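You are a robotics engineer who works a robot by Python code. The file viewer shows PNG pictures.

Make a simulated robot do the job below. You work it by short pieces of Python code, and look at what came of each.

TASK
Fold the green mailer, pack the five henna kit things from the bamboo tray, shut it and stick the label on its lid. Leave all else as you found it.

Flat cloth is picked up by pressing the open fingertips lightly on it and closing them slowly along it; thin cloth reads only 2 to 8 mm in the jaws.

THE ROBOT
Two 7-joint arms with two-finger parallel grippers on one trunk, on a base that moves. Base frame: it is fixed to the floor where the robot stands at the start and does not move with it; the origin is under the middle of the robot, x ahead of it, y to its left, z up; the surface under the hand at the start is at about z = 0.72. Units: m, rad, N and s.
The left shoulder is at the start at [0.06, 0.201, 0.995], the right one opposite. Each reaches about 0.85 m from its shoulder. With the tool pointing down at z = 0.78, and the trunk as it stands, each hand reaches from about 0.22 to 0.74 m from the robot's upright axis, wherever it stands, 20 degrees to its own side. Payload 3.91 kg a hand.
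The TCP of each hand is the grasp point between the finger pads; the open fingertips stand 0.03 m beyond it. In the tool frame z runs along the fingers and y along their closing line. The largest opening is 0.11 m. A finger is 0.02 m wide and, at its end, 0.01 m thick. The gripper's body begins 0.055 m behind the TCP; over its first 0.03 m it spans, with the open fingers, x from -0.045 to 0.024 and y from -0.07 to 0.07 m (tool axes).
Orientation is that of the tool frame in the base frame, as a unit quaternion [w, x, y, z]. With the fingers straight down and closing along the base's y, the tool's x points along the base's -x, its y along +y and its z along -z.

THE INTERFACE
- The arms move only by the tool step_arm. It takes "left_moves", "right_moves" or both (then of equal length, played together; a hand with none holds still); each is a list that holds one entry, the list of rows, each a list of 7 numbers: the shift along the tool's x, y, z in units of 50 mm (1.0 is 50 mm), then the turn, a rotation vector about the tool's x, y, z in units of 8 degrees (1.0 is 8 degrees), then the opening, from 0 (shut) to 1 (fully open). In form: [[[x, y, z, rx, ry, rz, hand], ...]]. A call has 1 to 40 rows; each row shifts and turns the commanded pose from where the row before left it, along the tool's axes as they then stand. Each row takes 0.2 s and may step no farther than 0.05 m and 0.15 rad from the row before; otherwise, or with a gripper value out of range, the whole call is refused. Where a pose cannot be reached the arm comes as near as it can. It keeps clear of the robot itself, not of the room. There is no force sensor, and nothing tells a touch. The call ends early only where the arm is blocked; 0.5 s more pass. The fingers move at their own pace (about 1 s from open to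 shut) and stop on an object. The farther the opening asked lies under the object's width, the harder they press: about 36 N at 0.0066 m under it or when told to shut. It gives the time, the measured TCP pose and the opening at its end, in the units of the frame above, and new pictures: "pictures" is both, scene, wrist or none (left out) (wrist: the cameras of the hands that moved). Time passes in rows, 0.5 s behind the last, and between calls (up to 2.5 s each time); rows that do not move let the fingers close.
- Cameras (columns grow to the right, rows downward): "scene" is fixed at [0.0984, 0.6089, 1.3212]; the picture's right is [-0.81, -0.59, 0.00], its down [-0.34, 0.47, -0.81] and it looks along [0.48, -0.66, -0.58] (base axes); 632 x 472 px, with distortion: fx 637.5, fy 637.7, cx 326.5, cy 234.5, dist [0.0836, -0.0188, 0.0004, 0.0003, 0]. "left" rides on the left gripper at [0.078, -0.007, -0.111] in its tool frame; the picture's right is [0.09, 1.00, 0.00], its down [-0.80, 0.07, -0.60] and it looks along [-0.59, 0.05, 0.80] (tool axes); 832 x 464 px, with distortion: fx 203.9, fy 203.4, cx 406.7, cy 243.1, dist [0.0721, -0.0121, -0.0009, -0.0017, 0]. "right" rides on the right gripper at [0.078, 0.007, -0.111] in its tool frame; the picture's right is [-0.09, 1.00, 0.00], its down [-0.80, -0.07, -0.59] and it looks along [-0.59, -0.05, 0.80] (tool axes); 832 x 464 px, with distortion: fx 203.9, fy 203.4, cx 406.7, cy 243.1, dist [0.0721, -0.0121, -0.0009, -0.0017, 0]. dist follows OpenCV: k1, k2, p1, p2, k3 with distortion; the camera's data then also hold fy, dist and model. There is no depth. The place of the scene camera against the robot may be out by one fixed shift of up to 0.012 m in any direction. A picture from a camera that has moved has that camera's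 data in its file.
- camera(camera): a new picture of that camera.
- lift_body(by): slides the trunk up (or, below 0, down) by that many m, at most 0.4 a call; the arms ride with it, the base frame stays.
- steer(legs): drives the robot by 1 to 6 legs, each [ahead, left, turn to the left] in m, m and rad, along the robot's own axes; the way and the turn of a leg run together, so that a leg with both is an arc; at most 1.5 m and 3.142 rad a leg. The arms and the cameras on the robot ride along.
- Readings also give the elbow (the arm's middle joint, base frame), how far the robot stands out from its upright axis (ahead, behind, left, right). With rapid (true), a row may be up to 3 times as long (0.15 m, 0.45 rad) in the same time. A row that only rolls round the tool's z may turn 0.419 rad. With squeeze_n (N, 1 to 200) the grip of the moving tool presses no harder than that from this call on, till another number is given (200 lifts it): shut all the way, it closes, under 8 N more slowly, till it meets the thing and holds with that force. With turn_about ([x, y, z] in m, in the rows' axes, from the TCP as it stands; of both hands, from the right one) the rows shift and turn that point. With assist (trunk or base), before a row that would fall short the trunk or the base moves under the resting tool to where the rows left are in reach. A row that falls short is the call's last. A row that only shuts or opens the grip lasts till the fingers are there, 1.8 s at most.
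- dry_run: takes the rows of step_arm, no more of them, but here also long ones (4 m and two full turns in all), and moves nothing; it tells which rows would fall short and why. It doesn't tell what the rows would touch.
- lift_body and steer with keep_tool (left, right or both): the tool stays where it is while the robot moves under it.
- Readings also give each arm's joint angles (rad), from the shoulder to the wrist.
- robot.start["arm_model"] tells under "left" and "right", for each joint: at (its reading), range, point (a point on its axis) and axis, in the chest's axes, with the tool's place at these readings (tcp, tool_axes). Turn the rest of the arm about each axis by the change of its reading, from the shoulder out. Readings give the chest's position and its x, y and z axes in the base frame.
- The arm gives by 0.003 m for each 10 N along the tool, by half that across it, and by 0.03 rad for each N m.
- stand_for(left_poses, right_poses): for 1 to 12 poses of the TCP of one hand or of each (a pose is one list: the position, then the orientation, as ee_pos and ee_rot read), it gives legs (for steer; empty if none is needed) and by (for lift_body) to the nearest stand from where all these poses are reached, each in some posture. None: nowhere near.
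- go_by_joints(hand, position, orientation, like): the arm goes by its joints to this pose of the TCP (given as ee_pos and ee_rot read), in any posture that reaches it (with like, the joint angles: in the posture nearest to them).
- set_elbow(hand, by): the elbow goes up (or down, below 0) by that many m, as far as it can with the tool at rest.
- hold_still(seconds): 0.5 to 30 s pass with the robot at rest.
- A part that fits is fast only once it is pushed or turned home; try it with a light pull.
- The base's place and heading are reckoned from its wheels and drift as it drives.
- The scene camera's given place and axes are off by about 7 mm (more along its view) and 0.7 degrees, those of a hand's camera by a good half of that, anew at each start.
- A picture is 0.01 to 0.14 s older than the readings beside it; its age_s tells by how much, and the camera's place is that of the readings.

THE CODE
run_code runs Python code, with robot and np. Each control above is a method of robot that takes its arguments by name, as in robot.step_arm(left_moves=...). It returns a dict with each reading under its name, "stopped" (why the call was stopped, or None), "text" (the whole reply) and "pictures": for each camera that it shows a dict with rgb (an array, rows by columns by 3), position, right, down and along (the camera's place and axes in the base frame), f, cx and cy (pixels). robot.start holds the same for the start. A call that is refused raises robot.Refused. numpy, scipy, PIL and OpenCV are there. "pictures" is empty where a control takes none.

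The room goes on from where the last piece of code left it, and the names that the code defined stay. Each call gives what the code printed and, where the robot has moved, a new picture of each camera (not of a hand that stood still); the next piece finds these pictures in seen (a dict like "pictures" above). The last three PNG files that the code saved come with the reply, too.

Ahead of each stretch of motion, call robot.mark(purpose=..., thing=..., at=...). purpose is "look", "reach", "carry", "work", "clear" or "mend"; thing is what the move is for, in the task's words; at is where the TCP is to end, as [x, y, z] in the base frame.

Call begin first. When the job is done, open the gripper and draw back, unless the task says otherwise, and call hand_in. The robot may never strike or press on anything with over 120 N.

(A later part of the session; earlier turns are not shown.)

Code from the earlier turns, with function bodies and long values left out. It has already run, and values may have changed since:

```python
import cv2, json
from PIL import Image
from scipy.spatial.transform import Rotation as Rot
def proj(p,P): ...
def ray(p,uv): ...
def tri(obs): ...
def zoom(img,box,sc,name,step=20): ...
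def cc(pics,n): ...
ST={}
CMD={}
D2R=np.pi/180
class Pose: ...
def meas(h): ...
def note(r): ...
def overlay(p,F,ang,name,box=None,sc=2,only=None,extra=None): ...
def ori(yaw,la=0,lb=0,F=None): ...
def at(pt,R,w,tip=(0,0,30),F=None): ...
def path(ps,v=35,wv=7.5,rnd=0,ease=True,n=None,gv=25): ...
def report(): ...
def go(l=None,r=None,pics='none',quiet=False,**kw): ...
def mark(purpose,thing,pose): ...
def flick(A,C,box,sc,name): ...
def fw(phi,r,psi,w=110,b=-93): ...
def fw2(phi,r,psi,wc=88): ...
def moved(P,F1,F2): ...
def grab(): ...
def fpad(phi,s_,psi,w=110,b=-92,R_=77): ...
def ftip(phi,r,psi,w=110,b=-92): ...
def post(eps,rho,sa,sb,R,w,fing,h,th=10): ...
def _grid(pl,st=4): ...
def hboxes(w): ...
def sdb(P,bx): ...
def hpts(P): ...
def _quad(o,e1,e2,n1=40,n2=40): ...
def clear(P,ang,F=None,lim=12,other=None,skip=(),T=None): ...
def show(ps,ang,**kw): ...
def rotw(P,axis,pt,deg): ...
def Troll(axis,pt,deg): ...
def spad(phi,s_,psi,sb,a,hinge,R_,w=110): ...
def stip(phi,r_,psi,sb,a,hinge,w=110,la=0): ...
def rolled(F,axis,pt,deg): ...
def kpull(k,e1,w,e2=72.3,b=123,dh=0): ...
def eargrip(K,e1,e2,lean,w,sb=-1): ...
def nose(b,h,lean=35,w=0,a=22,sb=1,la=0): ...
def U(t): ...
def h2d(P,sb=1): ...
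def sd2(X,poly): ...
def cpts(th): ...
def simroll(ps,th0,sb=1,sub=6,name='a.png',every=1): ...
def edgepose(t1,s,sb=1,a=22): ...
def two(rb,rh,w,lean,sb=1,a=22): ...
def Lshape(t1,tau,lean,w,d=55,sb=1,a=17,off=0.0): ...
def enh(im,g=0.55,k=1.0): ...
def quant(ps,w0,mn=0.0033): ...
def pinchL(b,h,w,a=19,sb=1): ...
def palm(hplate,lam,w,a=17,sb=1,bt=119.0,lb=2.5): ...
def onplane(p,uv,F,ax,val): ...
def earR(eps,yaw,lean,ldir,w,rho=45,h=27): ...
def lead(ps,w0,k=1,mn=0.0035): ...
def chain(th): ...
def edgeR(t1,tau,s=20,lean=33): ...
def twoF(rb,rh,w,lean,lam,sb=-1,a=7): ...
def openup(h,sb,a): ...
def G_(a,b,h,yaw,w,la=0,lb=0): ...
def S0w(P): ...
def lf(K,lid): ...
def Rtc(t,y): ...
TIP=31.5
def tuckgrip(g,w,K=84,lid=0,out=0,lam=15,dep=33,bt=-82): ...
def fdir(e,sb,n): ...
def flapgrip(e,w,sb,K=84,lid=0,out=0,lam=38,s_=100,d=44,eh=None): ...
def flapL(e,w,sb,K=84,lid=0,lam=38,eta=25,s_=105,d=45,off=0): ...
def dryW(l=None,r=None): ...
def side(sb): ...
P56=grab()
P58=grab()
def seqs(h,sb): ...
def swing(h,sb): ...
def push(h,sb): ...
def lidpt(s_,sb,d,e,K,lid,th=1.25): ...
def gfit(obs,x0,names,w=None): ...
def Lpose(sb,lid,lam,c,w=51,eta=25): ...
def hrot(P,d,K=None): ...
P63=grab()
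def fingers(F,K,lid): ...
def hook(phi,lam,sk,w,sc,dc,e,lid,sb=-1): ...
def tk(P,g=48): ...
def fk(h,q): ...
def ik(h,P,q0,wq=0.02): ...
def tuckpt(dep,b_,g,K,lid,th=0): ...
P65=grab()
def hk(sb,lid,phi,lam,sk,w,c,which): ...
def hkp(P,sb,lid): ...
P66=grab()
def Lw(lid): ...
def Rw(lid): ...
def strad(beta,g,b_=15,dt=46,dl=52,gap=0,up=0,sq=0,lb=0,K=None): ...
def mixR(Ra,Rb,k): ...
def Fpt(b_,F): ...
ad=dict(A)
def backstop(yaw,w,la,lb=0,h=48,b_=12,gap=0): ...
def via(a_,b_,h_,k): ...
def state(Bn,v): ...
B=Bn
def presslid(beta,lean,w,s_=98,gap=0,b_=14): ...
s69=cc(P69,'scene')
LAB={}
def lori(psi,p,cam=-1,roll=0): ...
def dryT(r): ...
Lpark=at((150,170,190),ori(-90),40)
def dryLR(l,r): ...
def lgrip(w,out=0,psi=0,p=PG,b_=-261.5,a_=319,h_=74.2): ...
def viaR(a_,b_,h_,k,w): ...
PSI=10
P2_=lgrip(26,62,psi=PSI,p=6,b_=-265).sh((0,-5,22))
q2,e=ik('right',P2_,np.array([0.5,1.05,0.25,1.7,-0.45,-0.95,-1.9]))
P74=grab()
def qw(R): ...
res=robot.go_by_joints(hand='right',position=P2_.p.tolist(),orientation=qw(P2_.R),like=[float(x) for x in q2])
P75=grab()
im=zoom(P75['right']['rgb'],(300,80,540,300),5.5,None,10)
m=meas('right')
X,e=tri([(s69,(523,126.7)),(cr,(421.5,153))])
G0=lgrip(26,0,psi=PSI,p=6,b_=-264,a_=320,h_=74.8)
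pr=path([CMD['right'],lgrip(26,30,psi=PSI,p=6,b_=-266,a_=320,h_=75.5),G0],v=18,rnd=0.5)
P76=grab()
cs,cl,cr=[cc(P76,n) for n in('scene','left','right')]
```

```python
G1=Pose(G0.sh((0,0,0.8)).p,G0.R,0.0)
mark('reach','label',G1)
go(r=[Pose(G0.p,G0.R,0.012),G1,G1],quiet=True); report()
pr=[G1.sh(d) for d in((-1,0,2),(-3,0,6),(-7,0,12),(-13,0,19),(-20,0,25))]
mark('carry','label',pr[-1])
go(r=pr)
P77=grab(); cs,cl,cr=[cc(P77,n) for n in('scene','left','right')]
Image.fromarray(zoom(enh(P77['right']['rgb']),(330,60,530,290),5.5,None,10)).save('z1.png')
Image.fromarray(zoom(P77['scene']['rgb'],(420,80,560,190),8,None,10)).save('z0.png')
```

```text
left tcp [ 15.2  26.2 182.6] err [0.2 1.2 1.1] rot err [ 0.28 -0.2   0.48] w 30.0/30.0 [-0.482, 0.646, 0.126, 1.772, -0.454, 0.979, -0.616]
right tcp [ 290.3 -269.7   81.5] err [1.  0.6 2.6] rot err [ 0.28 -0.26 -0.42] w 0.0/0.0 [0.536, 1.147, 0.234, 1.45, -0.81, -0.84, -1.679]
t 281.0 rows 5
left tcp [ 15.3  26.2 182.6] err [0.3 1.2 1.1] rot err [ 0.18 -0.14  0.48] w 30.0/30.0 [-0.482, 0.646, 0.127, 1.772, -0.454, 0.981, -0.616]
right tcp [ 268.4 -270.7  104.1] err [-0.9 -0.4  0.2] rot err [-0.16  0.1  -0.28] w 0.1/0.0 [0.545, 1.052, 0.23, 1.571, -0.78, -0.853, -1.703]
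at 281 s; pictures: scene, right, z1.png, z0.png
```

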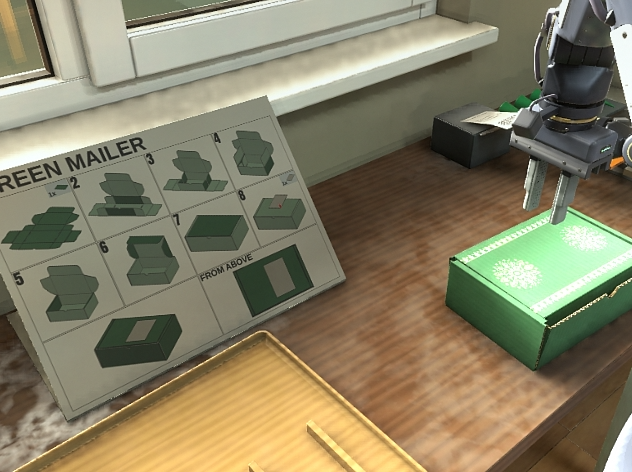

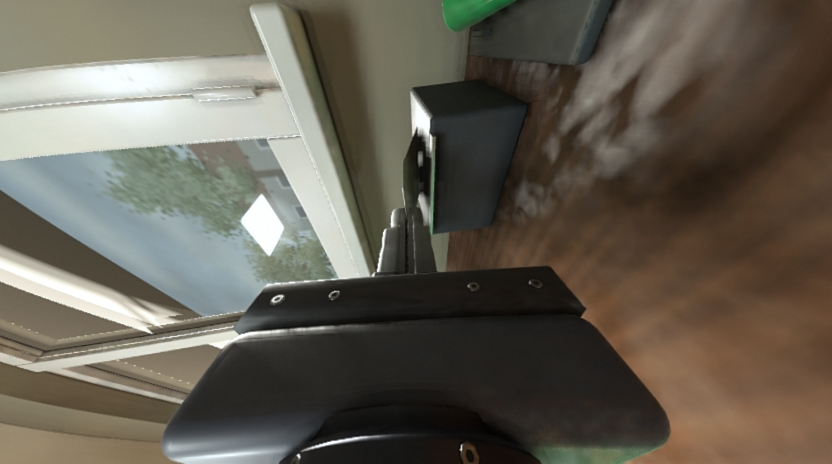

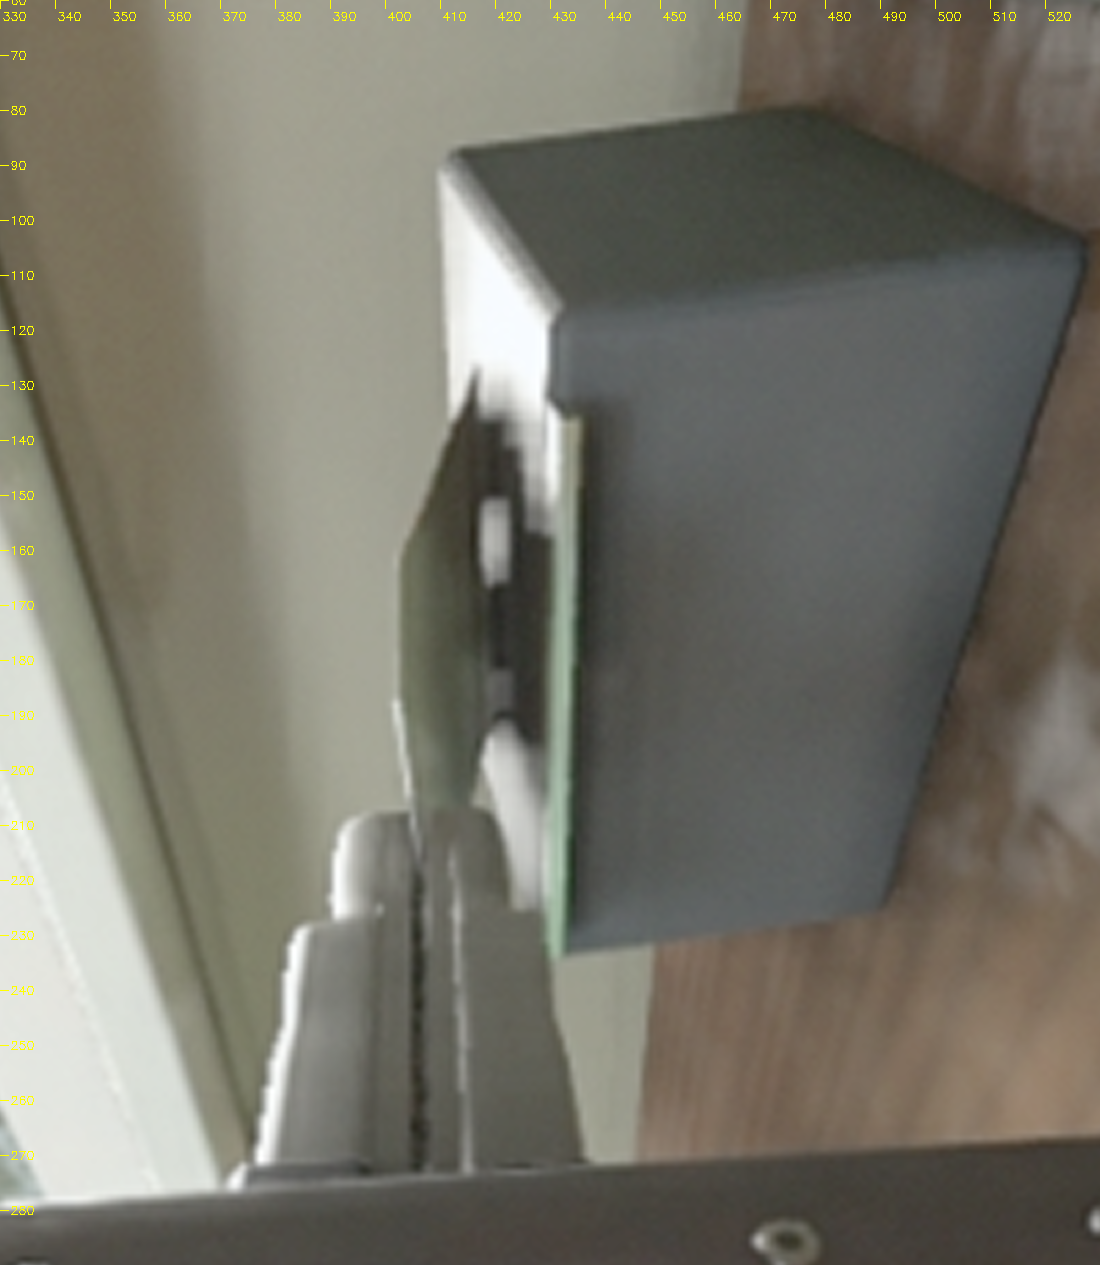

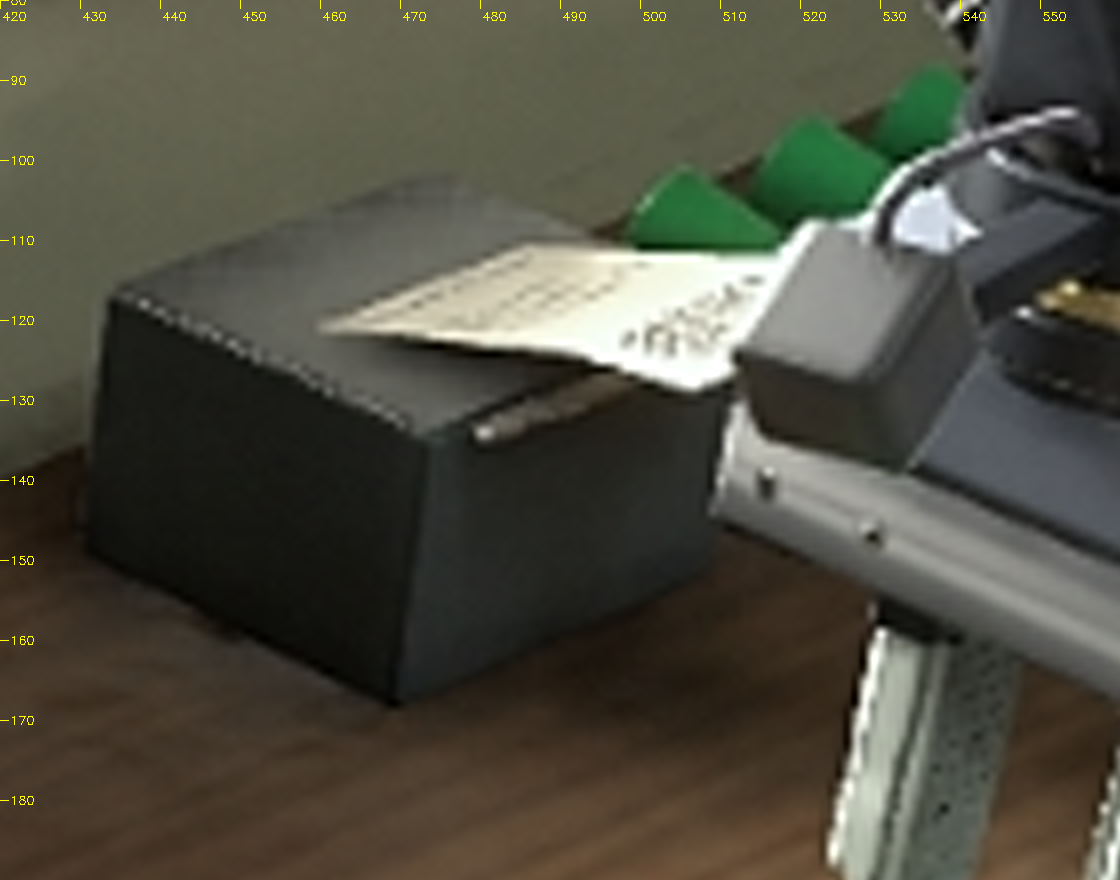

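```python
C1=at((255,-205,150),lori(PSI+1,4,-1),0,tip=(0,0,TIP))
pr=path([CMD['right'],CMD['right'].sh((-14,6,28)),C1],v=24,rnd=0.6)
for Q in pr: print(np.round(B.l(Q.pt([0,0,TIP/1000]))*1000),clear(Q,ad,lim=45,other=meas('left')))
mark('carry','label',C1)
go(r=pr)
P78=grab(); cs,cl,cr=[cc(P78,n) for n in('scene','left','right')]
Image.fromarray(zoom(P78['right']['rgb'],(330,90,530,290),5.5,None,10)).save('z1.png')
Image.fromarray(zoom(P78['scene']['rgb'],(420,70,560,190),8,None,10)).save('z0.png')
print(ST['robot x, y, heading'],ST['stands out'],np.round(B.l(np.array(ST['right_elbow']))*1000))
```

```text
[ 296. -262.  108.] 
[ 287. -256.  123.] 
[ 277. -243.  134.] 
[ 268. -227.  141.] 
[ 259. -212.  147.] 
[ 255. -205.  150.] 
t 282.6 rows 6
left tcp [ 15.3  26.2 182.6] err [0.3 1.2 1.1] rot err [ 0.18 -0.14  0.48] w 30.0/30.0 [-0.482, 0.646, 0.127, 1.772, -0.454, 0.981, -0.616]
right tcp [ 223.8 -209.8  153. ] err [-0.4  1.2  0.8] rot err [0.18 0.12 0.19] w 0.1/0.0 [0.463, 0.918, 0.25, 1.859, -0.572, -0.997, -1.878]
[-0.0888, 0.0156, -0.345] [0.66, 0.287, 0.295, 0.462] [-115. -357.  429.]
at 283 s; pictures: scene, right, z1.png, z0.png
```

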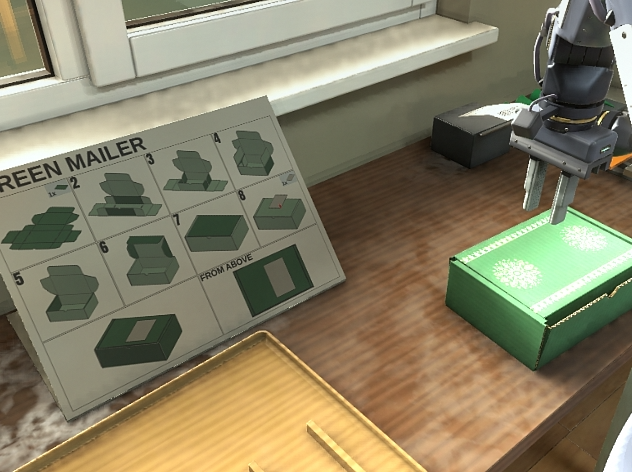

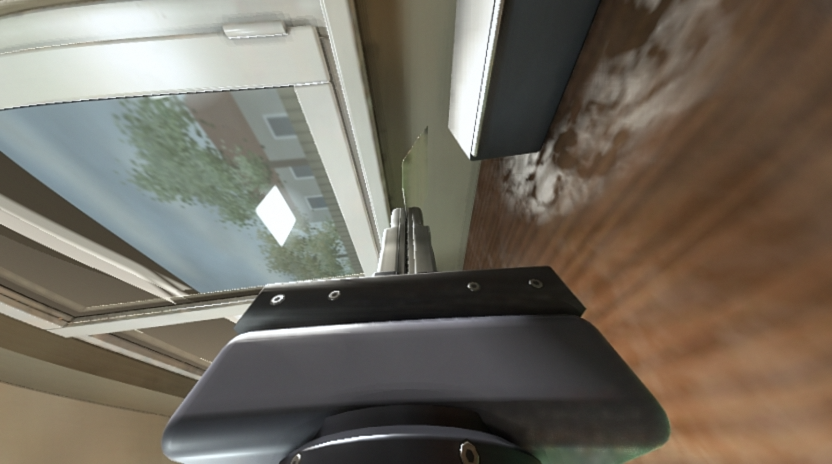

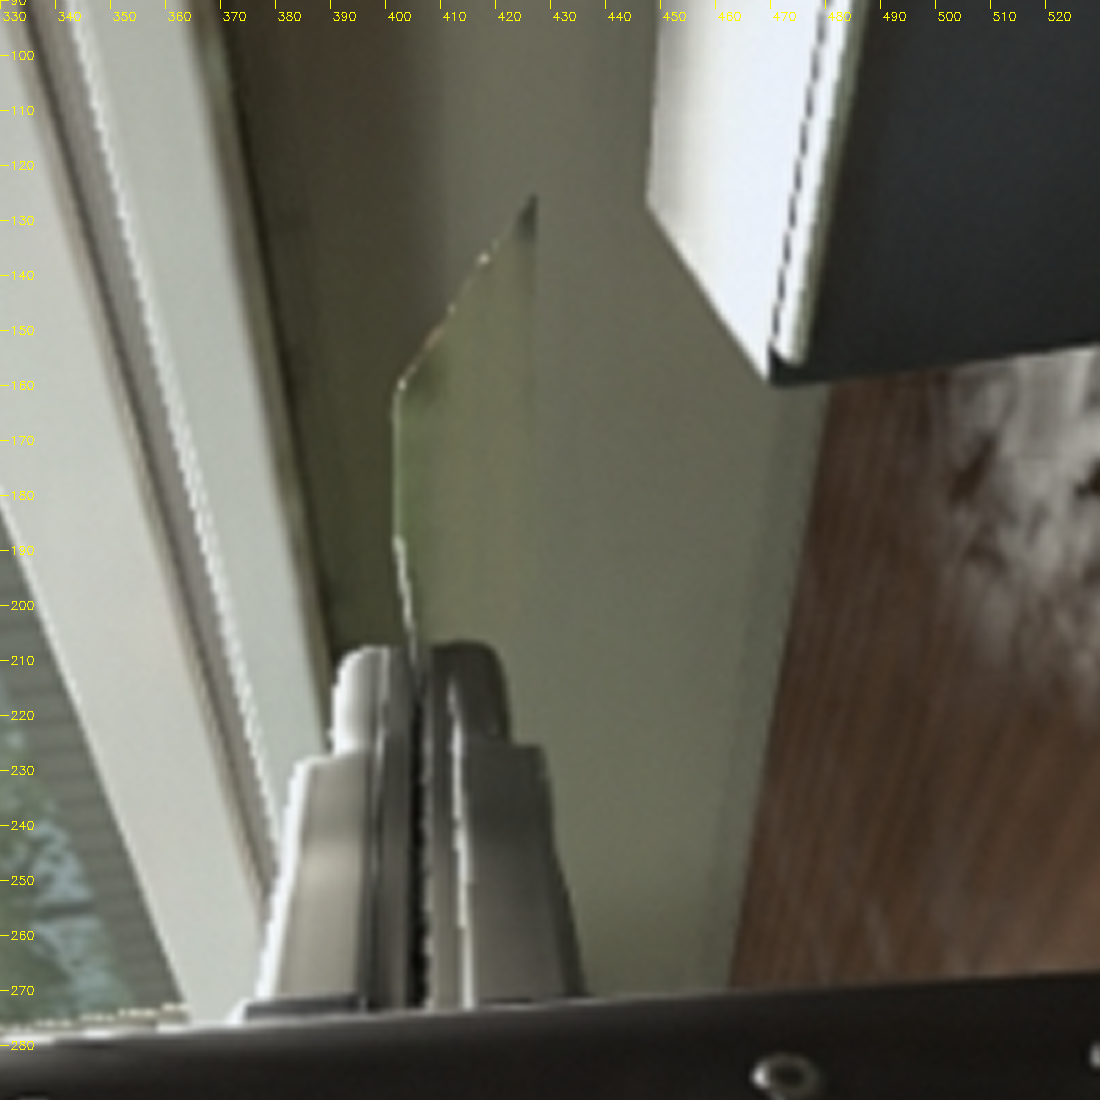

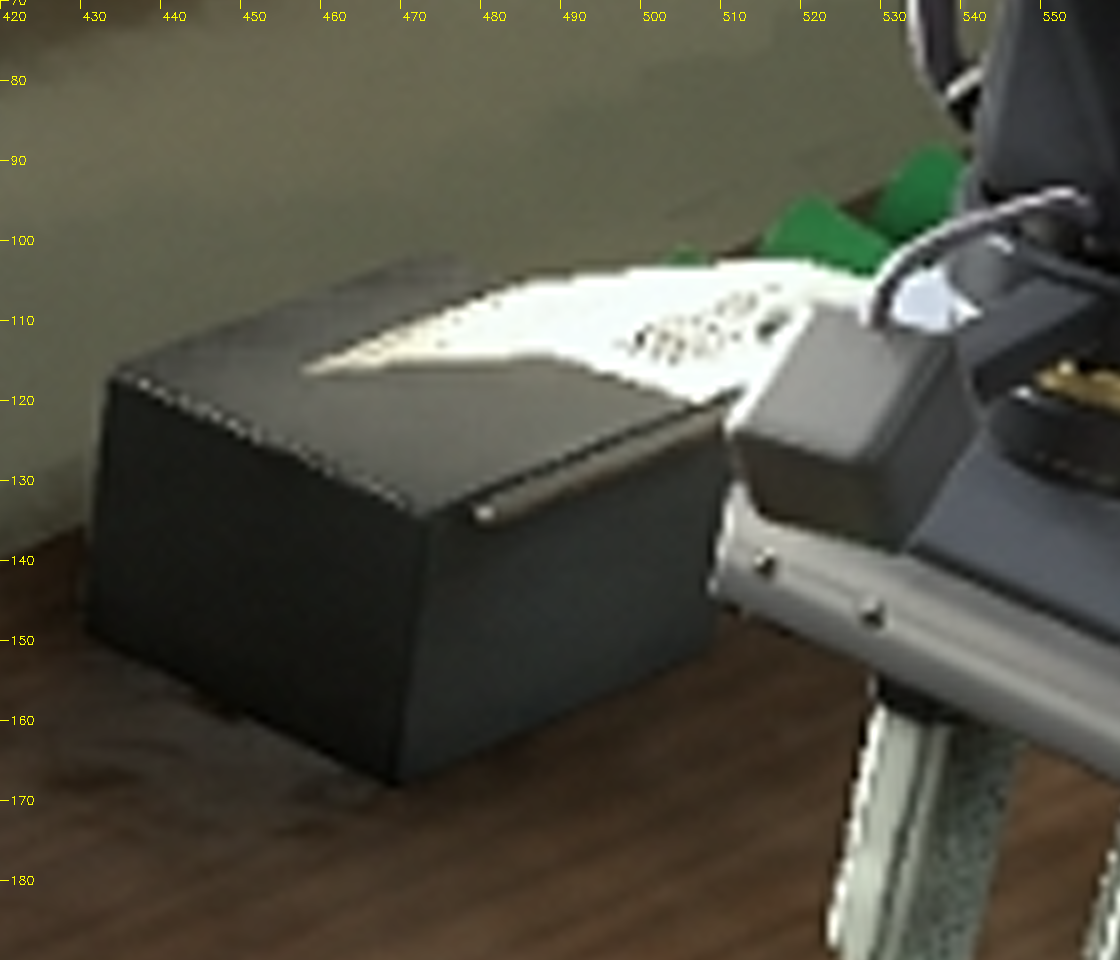

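```python
m=meas('right')
# label frame at the grip: x along the label, y to its left, from the fingertip centre
Rg=G0.R; ul=B.R@np.array([np.cos(1.6*D2R),np.sin(1.6*D2R),0]); xl=Rg.T@ul; xl[1]=0; xl/=np.linalg.norm(xl); zl=np.array([0,-1.,0]) if (Rg@[0,1,0])[2]<0 else np.array([0,1.,0]); yl=np.cross(zl,xl)
RL=np.c_[xl,yl,zl]; print(np.round(RL,3))
def lab_l(X,P): return RL.T@(P.R.T@(X-P.p)*1000-[0,0,TIP])
def hitplane(cam,uv,P,yv):
    r=ray(cam,[uv])[0]; o=lab_l(cam['position'],P); d=RL.T@(P.R.T@r); return o+d*(yv-o[1])/d[1]
for uv in((402,188),(402.5,160.5),(415,141),(427.5,126)): print('right edge',np.round(hitplane(cr,np.array(uv)+[3.3,0],m,-36),1))
for uv in((457.5,116.7),(470,114.7),(488,114.3),(505,120)): print('left edge',np.round(hitplane(cs,uv,m,40.5),1))
X,e=tri([(cs,(487,105)),(cr,(427.5+3.3,126))]); print('far right',np.round(lab_l(X,m),1),e)
X,e=tri([(cs,(520,102.5)),(cr,(402.5+3.3,160.5))]); print('hinge right',np.round(lab_l(X,m),1),e)
Image.fromarray(zoom(P78['scene']['rgb'],(450,92,540,130),14,None,10)).save('z0.png')
Image.fromarray(zoom(enh(P78['right']['rgb'],0.7),(385,115,445,215),11,None,10)).save('z1.png')
```

```text
[[ 0.175 -0.985  0.   ]
 [ 0.     0.    -1.   ]
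 [ 0.985  0.175  0.   ]]
right edge [-12.  -36.   -0.8]
right edge [ 26.6 -36.   -1.6]
right edge [ 61.6 -36.  -13. ]
right edge [ 95. -36. -27.]
left edge [ 96.1  40.5 -26.9]
left edge [ 67.2  40.5 -15. ]
left edge [27.4 40.5 -3.2]
left edge [-9.4 40.5 -3.2]
far right [ 94.6 -36.4 -26.2] [0.0008387802779570951, 0.0008387802779572359]
hinge right [ 22.9 -37.6  -1.9] [0.00018814511229706574, 0.0001881451122972149]
at 283 s; pictures: z0.png, z1.png
```

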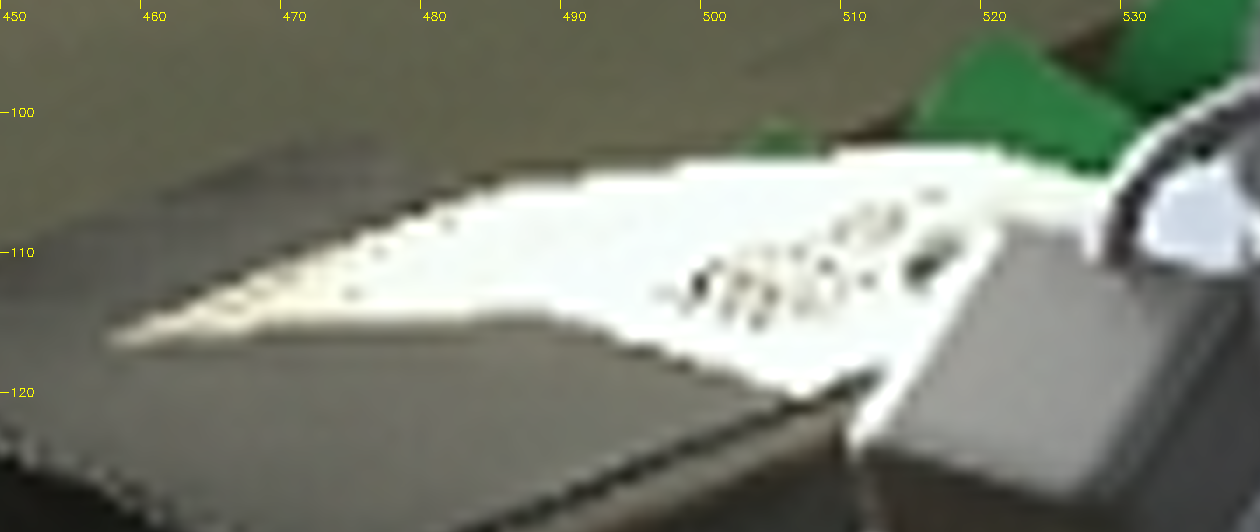

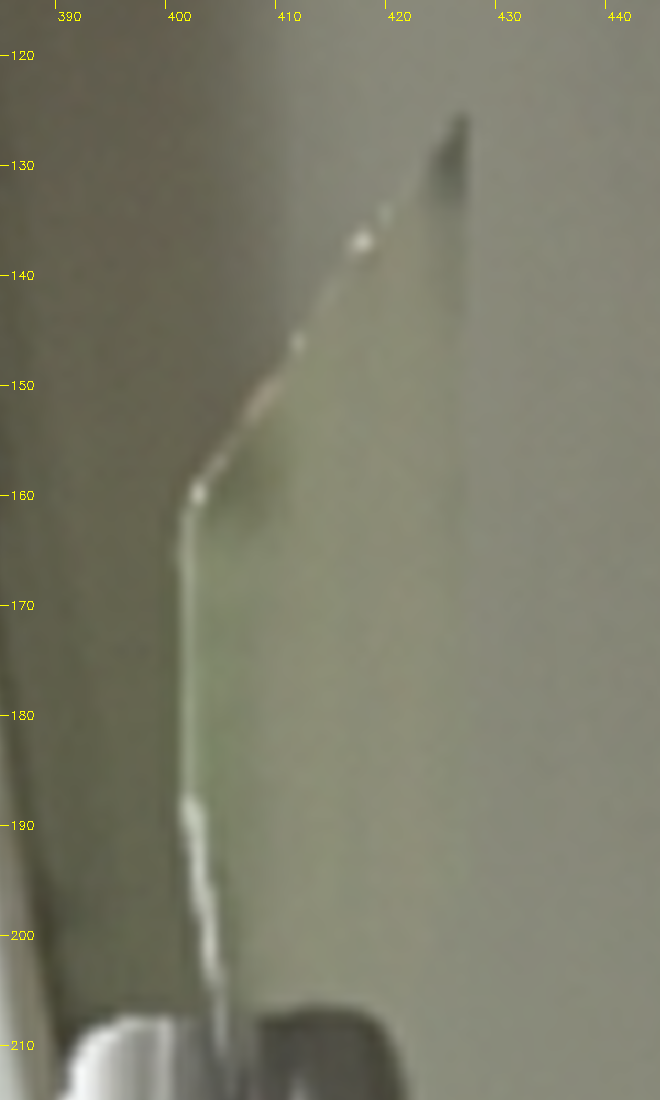

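```python
def lay(a_,b_,h_,p,yaw=0,w=0,F=None):
    "hand pose with the label's gripped strip along +a (turned yaw), pitched p down, fingertip centre at (a_,b_,h_)"
    F=F or B; Rw=F.R@Rot.from_euler('ZY',[yaw,p],degrees=True).as_matrix()
    return at((a_,b_,h_),Rw@RL.T,w,tip=(0,0,TIP),F=F)
Lout=at((70,-10,135),ori(-90,12,0),0,tip=(0,0,TIP))
for p in(12,25,35,45):
    offs=(150,120,90,60,30,0,-25)
    seq=[lay(160,-110,150,(p+4)/2)]+[lay(-35+o_,-21,92+(40 if o_>0 else 0),p) for o_ in offs]
    print(p,offs,dryLR([Lpark],seq)[:260])
    q=np.array(ST['right_joint angles'])
    for Q in seq[:2]+[lay(115,-21,92,p),lay(90,-21,97,p)]: q,e=ik('right',Q,q)
    print('    at offset 125:',np.round(q,2),round(e,3))
```

```text
12 (150, 120, 90, 60, 30, 0, -25) right hand would fall short: row 7, 8 (row 7: the arm would meet the robot's body; short by 0.032 m and 0.0 rad; the last pose is in reach with the trunk moved by -0.25 m; with assist the robot looks for a place from which the rows are in reach)
    at offset 125: [ 0.08  1.22  0.33  2.32 -0.02 -1.65 -2.22] 0.0
25 (150, 120, 90, 60, 30, 0, -25) right hand would fall short: row 8 (row 8: the arm would meet the robot's body; short by 0.022 m and 0.0 rad; the last pose is in reach with the trunk moved by -0.2 m; with assist the robot looks for a place from which the rows are in reach)
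    at offset 125: [-0.01  1.    0.34  2.34  0.25 -1.31 -2.14] 0.0
35 (150, 120, 90, 60, 30, 0, -25) right hand would fall short: row 8 (row 8: joint 4 at its end (1 is at the shoulder); short by 0.018 m and 0.0 rad; the last pose is in reach with the trunk moved by -0.15 m; with assist the robot looks for a place from which the rows are in reach)
    at offset 125: [-0.09  0.85  0.3   2.31  0.43 -0.99 -2.14] 0.0
45 (150, 120, 90, 60, 30, 0, -25) every row is in reach
    at offset 125: [-0.2   0.73  0.2   2.24  0.64 -0.66 -2.22] 0.0
at 283 s; pictures: scene
```

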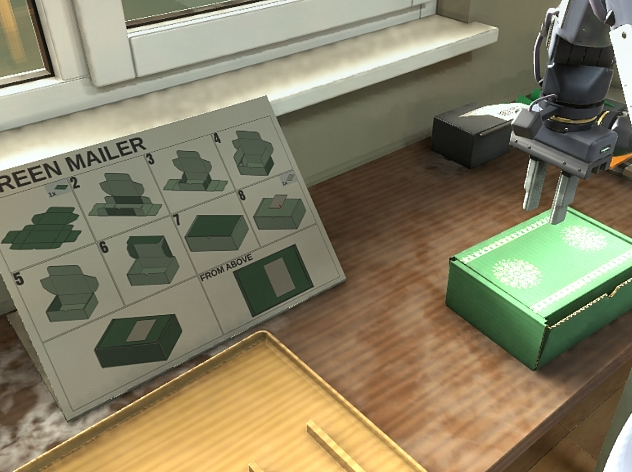

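```python
HL=79.6; BL_=-21; AE=66
def arc(ang,p,w=0,r=75.7):
    "label's far edge rests at AE; its first bend is r from there, ang above the lid"
    Ha,Hh=AE-r*np.cos(ang*D2R),HL+r*np.sin(ang*D2R)
    return lay(Ha-25*np.cos(p*D2R),BL_,Hh+25*np.sin(p*D2R),p,w=w)
T0=arc(41,22); print(np.round(B.l(T0.pt([0,0,TIP/1000]))*1000,1))
hov=T0.sh((0,0,14))
wpR=[CMD['right'],lay(130,-185,165,14,yaw=1),lay(25,-110,168,21),hov]
Lw_=at((78,12,160),ori(-90),30,tip=(0,0,TIP))
pr=path(wpR,v=40,wv=7,rnd=0.8); pl=path([CMD['left'],Lw_],v=20,n=5)
pl=pl+[pl[-1]]*(len(pr)-len(pl))
def labpts(P,droop=True):
    Q=np.array([(x,y,z) for x,z in((-13,0),(25,-1),(43,-7),(61,-13),(78,-20),(95,-27)) for y in(-37,-18,2,21,41)],float)
    return P.p+(Q@RL.T+[0,0,TIP])@P.R.T/1000
def labclear(P,L):
    X=labpts(P); Q=(X-L.p)@L.R*1000; d=min(sdb(Q,b_).min() for b_ in hboxes(L.w*1000).values()); return round(d),round(float((B.l(X)*1000)[:,2].min()))
for l_,r_ in zip(pl,pr): print(np.round(B.l(r_.pt([0,0,TIP/1000]))*1000),clear(r_,ad,lim=30,other=l_),'label-L, lowest',labclear(r_,l_))
down=[T0,arc(30,24),arc(19,27),arc(9,30),arc(2,33)]
Lp=lambda a_,h_,b_=-19: at((a_,b_,h_),ori(-90),30,tip=(0,0,TIP))
ldown=[Lw_,Lp(70,140,5),Lp(58,122,-5),Lp(42,104,-14),Lp(29,90)]
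for l_,r_ in zip(ldown,down): print(np.round(B.l(r_.pt([0,0,TIP/1000]))*1000,1),clear(r_,ad,lim=30,other=l_,skip=('tuck','dL','dR')))
away=[lay(-33,BL_,98,36,w=8),lay(-43,BL_,107,44,w=10),lay(-48,BL_-6,120,52,w=10),lay(-35,-90,150,62,w=20),lay(0,-190,170,70,w=30)]
for r_ in away: print(np.round(B.l(r_.pt([0,0,TIP/1000]))*1000,1),clear(r_,ad,lim=30,other=Lp(29,78),skip=('tuck','dL','dR')))
print(dryLR(pl+ldown+[Lp(29,77.5)],pr+down+[down[-1]]+away))
```

```text
[-14.3 -21.  138.6]
[ 240. -203.  152.]  label-L, lowest (212, 116)
[ 209. -198.  156.]  label-L, lowest (178, 116)
[ 173. -191.  160.]  label-L, lowest (151, 116)
[ 138. -182.  163.]  label-L, lowest (135, 115)
[ 105. -166.  165.]  label-L, lowest (120, 114)
[  75. -145.  166.]  label-L, lowest (104, 112)
[  46. -122.  167.]  label-L, lowest (83, 109)
[ 22. -95. 165.]  label-L, lowest (57, 105)
[  5. -63. 160.]  label-L, lowest (36, 100)
[ -9. -34. 155.]  label-L, lowest (38, 94)
[-14. -21. 153.]  label-L, lowest (44, 92)
[-14.3 -21.  138.6] 
[-22.4 -21.  127.6] 
[-27.9 -21.  115.6] lid/tip+ 28.2
[-30.4 -21.  103.9] lid/tip+ 16.8
[-30.6 -21.   95.9] F/fin+ 28.8; lid/tip+ 9.0; other/body 19.2
[-33. -21.  98.] F/fin+ 27.0; lid/tip+ 8.3; other/body 16.0
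[-43. -21. 107.] lid/tip+ 17.7; other/body 11.4
[-48. -27. 120.] other/body 12.5
[-35. -90. 150.] other/body 5.6
[   0. -190.  170.] 
right hand would fall short: row 8, 9, 10, 11, 12, 13, 14, 15 (row 8: joint 4 at its end (1 is at the shoulder); short by 0.012 m and 0.0 rad; another posture of the arm reaches the last pose; with assist the robot looks for a place from which the rows are in reach)
at 283 s; pictures: scene
```

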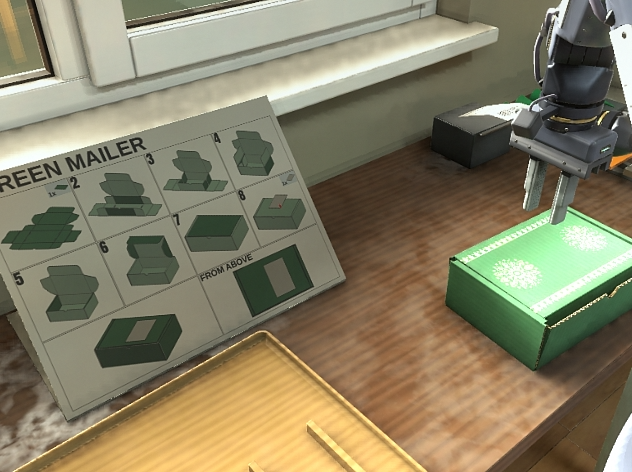

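```python
x0,y0,th=ST['robot x, y, heading']; Rz=np.array([[np.cos(th),-np.sin(th)],[np.sin(th),np.cos(th)]])
rect=np.array([[-0.287,0.3],[-0.45,0.3],[-0.45,-0.3],[-0.287,-0.3]]); pts=np.c_[rect@Rz.T+[x0,y0],np.zeros(4)]
ims=[]
for nm,P_,c in(('P74',P74,'right'),('P65',P65,'right'),('P66',P66,'left'),('P63',P63,'right'),('P56',P56,'left'),('P58',P58,'right')):
    cam=cc(P_,c); im=P_[c]['rgb'].copy()
    for z in(0,0.3):
        Q=np.concatenate([np.linspace(pts[i],pts[(i+1)%4],10) for i in range(4)])+[0,0,z]; ok=((Q-cam['position'])@cam['along'])>0.1
        for uv in proj(cam,Q[ok]) if ok.any() else []:
            if abs(uv).max()<2000: cv2.circle(im,tuple(np.round(uv).astype(int).tolist()),2,(255,0,255) if z==0 else (0,255,255),-1)
    ims.append(im)
Image.fromarray(np.vstack([np.hstack(ims[i:i+2]) for i in(0,2,4)])).save('back.png')
```

```text
at 283 s; pictures: back.png
```

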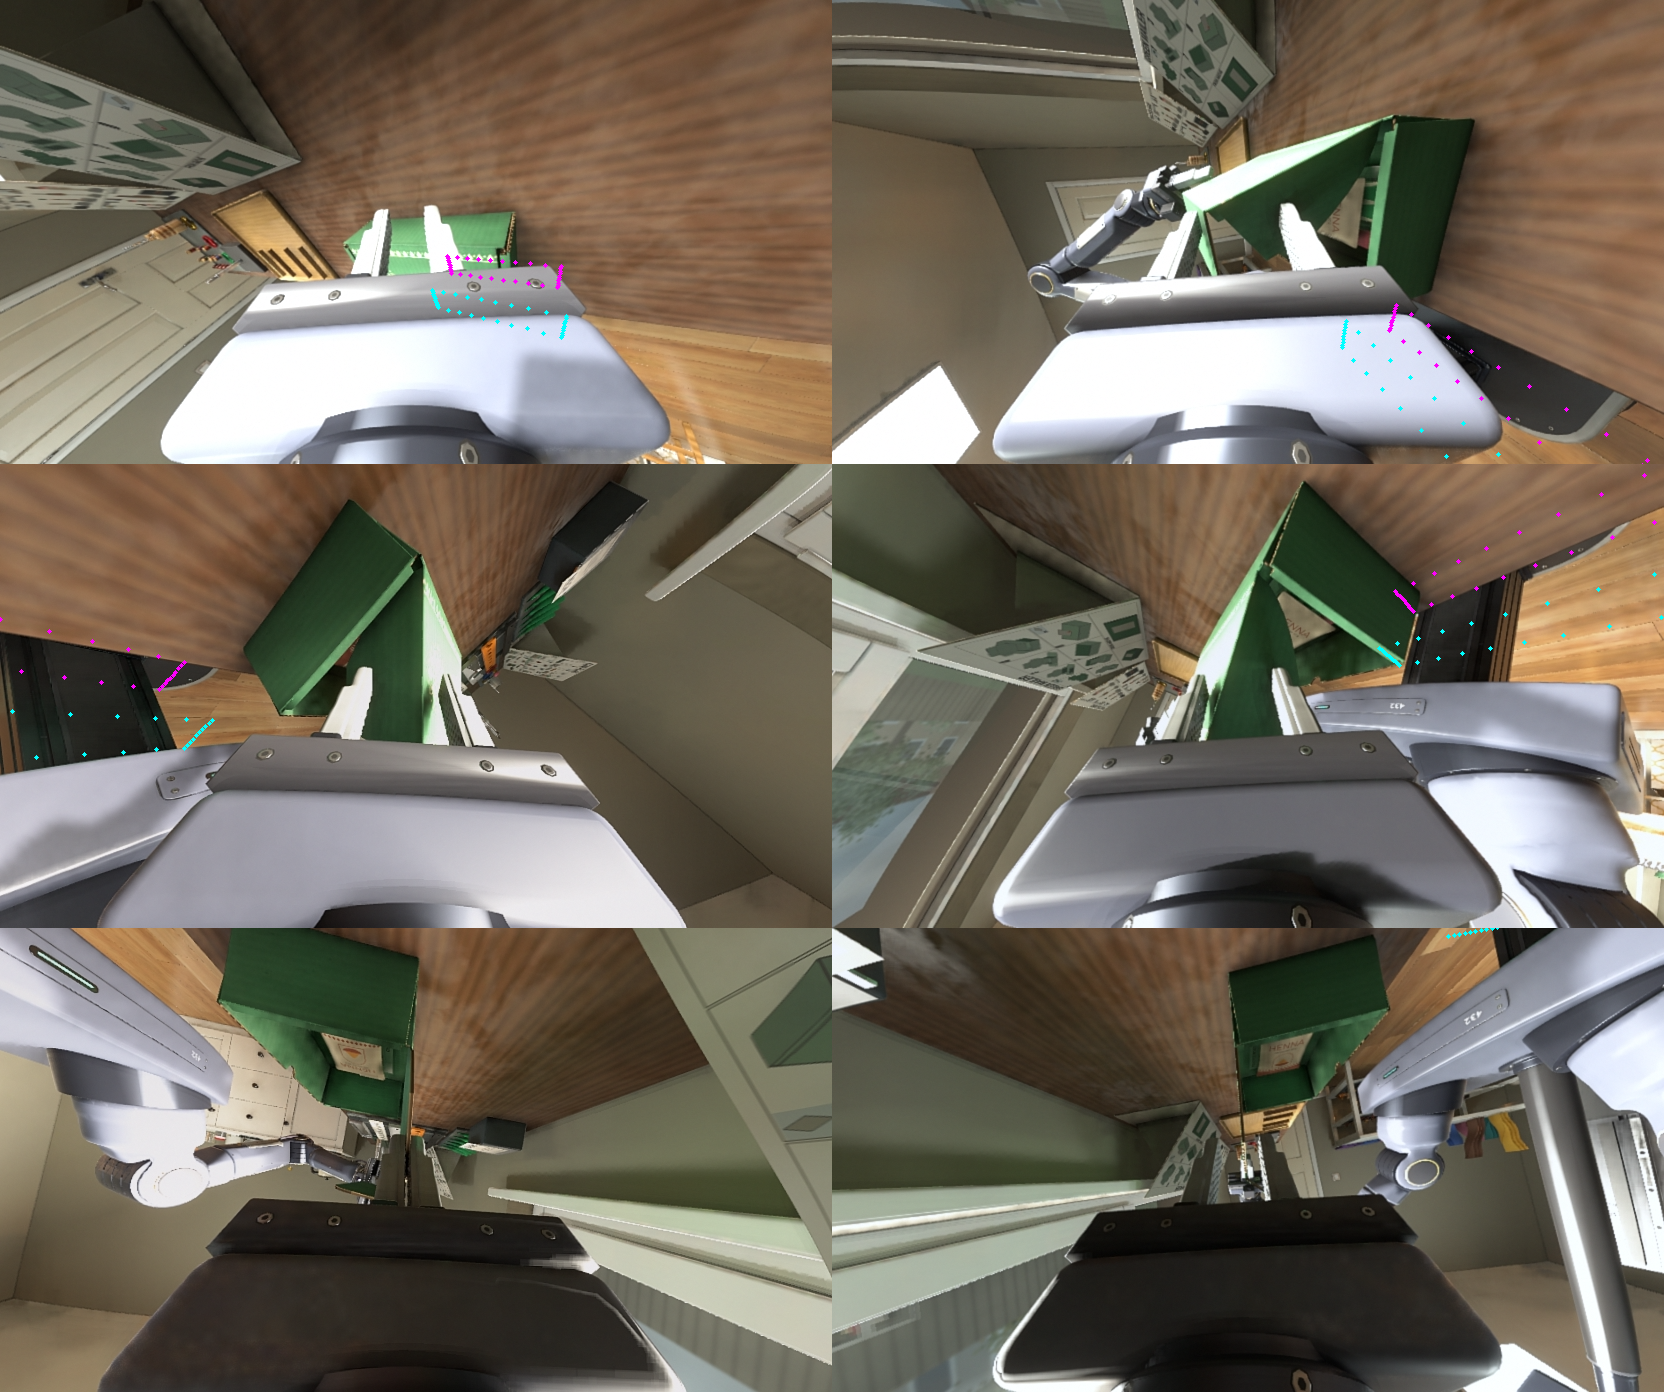

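```python
def plan_lay():
    T0=arc(33,12); hov=T0.sh((0,0,14))
    down=[T0,arc(25,15),arc(16,19),arc(8,23),arc(3,26)]
    return hov,down
hov,down=plan_lay()
for D_ in(0.10,0.12,0.14):
    dv=np.array([np.cos(th),np.sin(th),0])*D_; S=lambda L:[Pose(P.p+dv,P.R,P.w) for P in L]
    away=[lay(-33,BL_,97,26,w=8),lay(-53,BL_,106,27,w=10),lay(-62,-45,118,32,w=10),lay(-40,-130,145,40,w=20),lay(0,-220,165,45,w=30)]
    print(D_,dryLR(S([Lw_]*3+ldown+[Lp(29,77.5)]),S([lay(70,-150,155,7),lay(5,-70,148,11),hov]+down+[down[-1]]+away))[:200])
for l_,r_ in zip(ldown,down): print(np.round(B.l(r_.pt([0,0,TIP/1000]))*1000,1),clear(r_,ad,lim=30,other=l_,skip=('tuck','dL','dR')))
for r_ in away: print(np.round(B.l(r_.pt([0,0,TIP/1000]))*1000,1),clear(r_,ad,lim=30,other=Lp(29,78),skip=('tuck','dL','dR')))
print(B.th,th)
```

```text
0.1 every row is in reach
0.12 every row is in reach
0.14 every row is in reach
[-21.9 -21.  126. ] F/body 29.7
[-26.8 -21.  118.1] lid/tip+ 30.0
[-30.4 -21.  108.6] lid/tip+ 20.8
[-32.  -21.   99.9] F/fin+ 25.3; lid/tip+ 12.2
[-32.1 -21.   94.5] F/fin+ 22.4; lid/tip+ 7.1; other/tip- 30.0
[-33. -21.  97.] F/fin+ 20.2; lid/tip+ 6.0; other/tip- 25.9
[-53. -21. 106.] F/fin+ 21.4; lid/tip+ 14.1
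[-62. -45. 118.] lid/tip+ 26.9
[ -40. -130.  145.] 
[   0. -220.  165.] 
-0.2965640603467842 -0.345
at 283 s; pictures: scene
```

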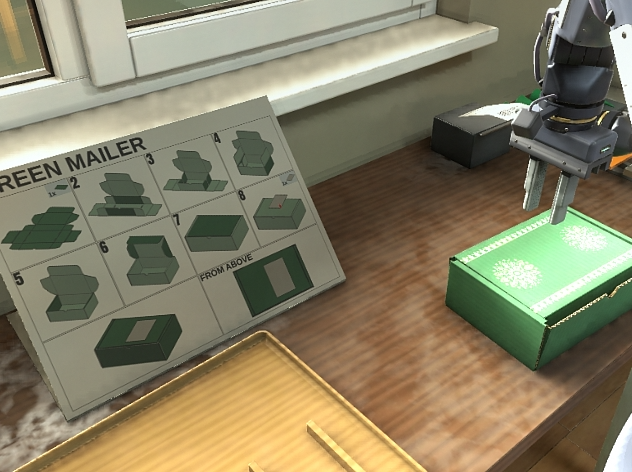

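```python
dv=np.array([np.cos(th),np.sin(th),0])*0.11
mark('carry','label',Pose(CMD['right'].p-dv,CMD['right'].R,0))
res=robot.steer(legs=[[-0.11,0,0]],keep_tool='left'); note(res); print(res['stopped'],ST['time'],ST['robot x, y, heading'])
for h in('left','right'):
    m=meas(h); CMD[h]=Pose(m.p,m.R,CMD[h].w)
report()
P79=grab(); cs,cl,cr=[cc(P79,n) for n in('scene','left','right')]
overlay(cl,B,ad,'o_left.png',box=(240,20,560,300),sc=4,only=['lid','F','sL'])
overlay(cr,B,ad,'o_right.png',box=(300,60,640,330),sc=3.5,only=['lid','F','sR','oR','K'])
```

```text
None 285.5 [-0.1934, 0.0509, -0.352]
left tcp [ 14.3  25.6 182.5] err [0. 0. 0.] rot err [0. 0. 0.] w 30.0/30.0 [-0.387, 0.855, 0.119, 1.353, -0.45, 1.143, -0.806]
right tcp [ 113.9 -203.7  151.5] err [0. 0. 0.] rot err [0. 0. 0.] w 0.1/0.0 [0.463, 0.918, 0.25, 1.859, -0.572, -0.997, -1.878]
at 286 s; pictures: scene, right, o_left.png, o_right.png
```

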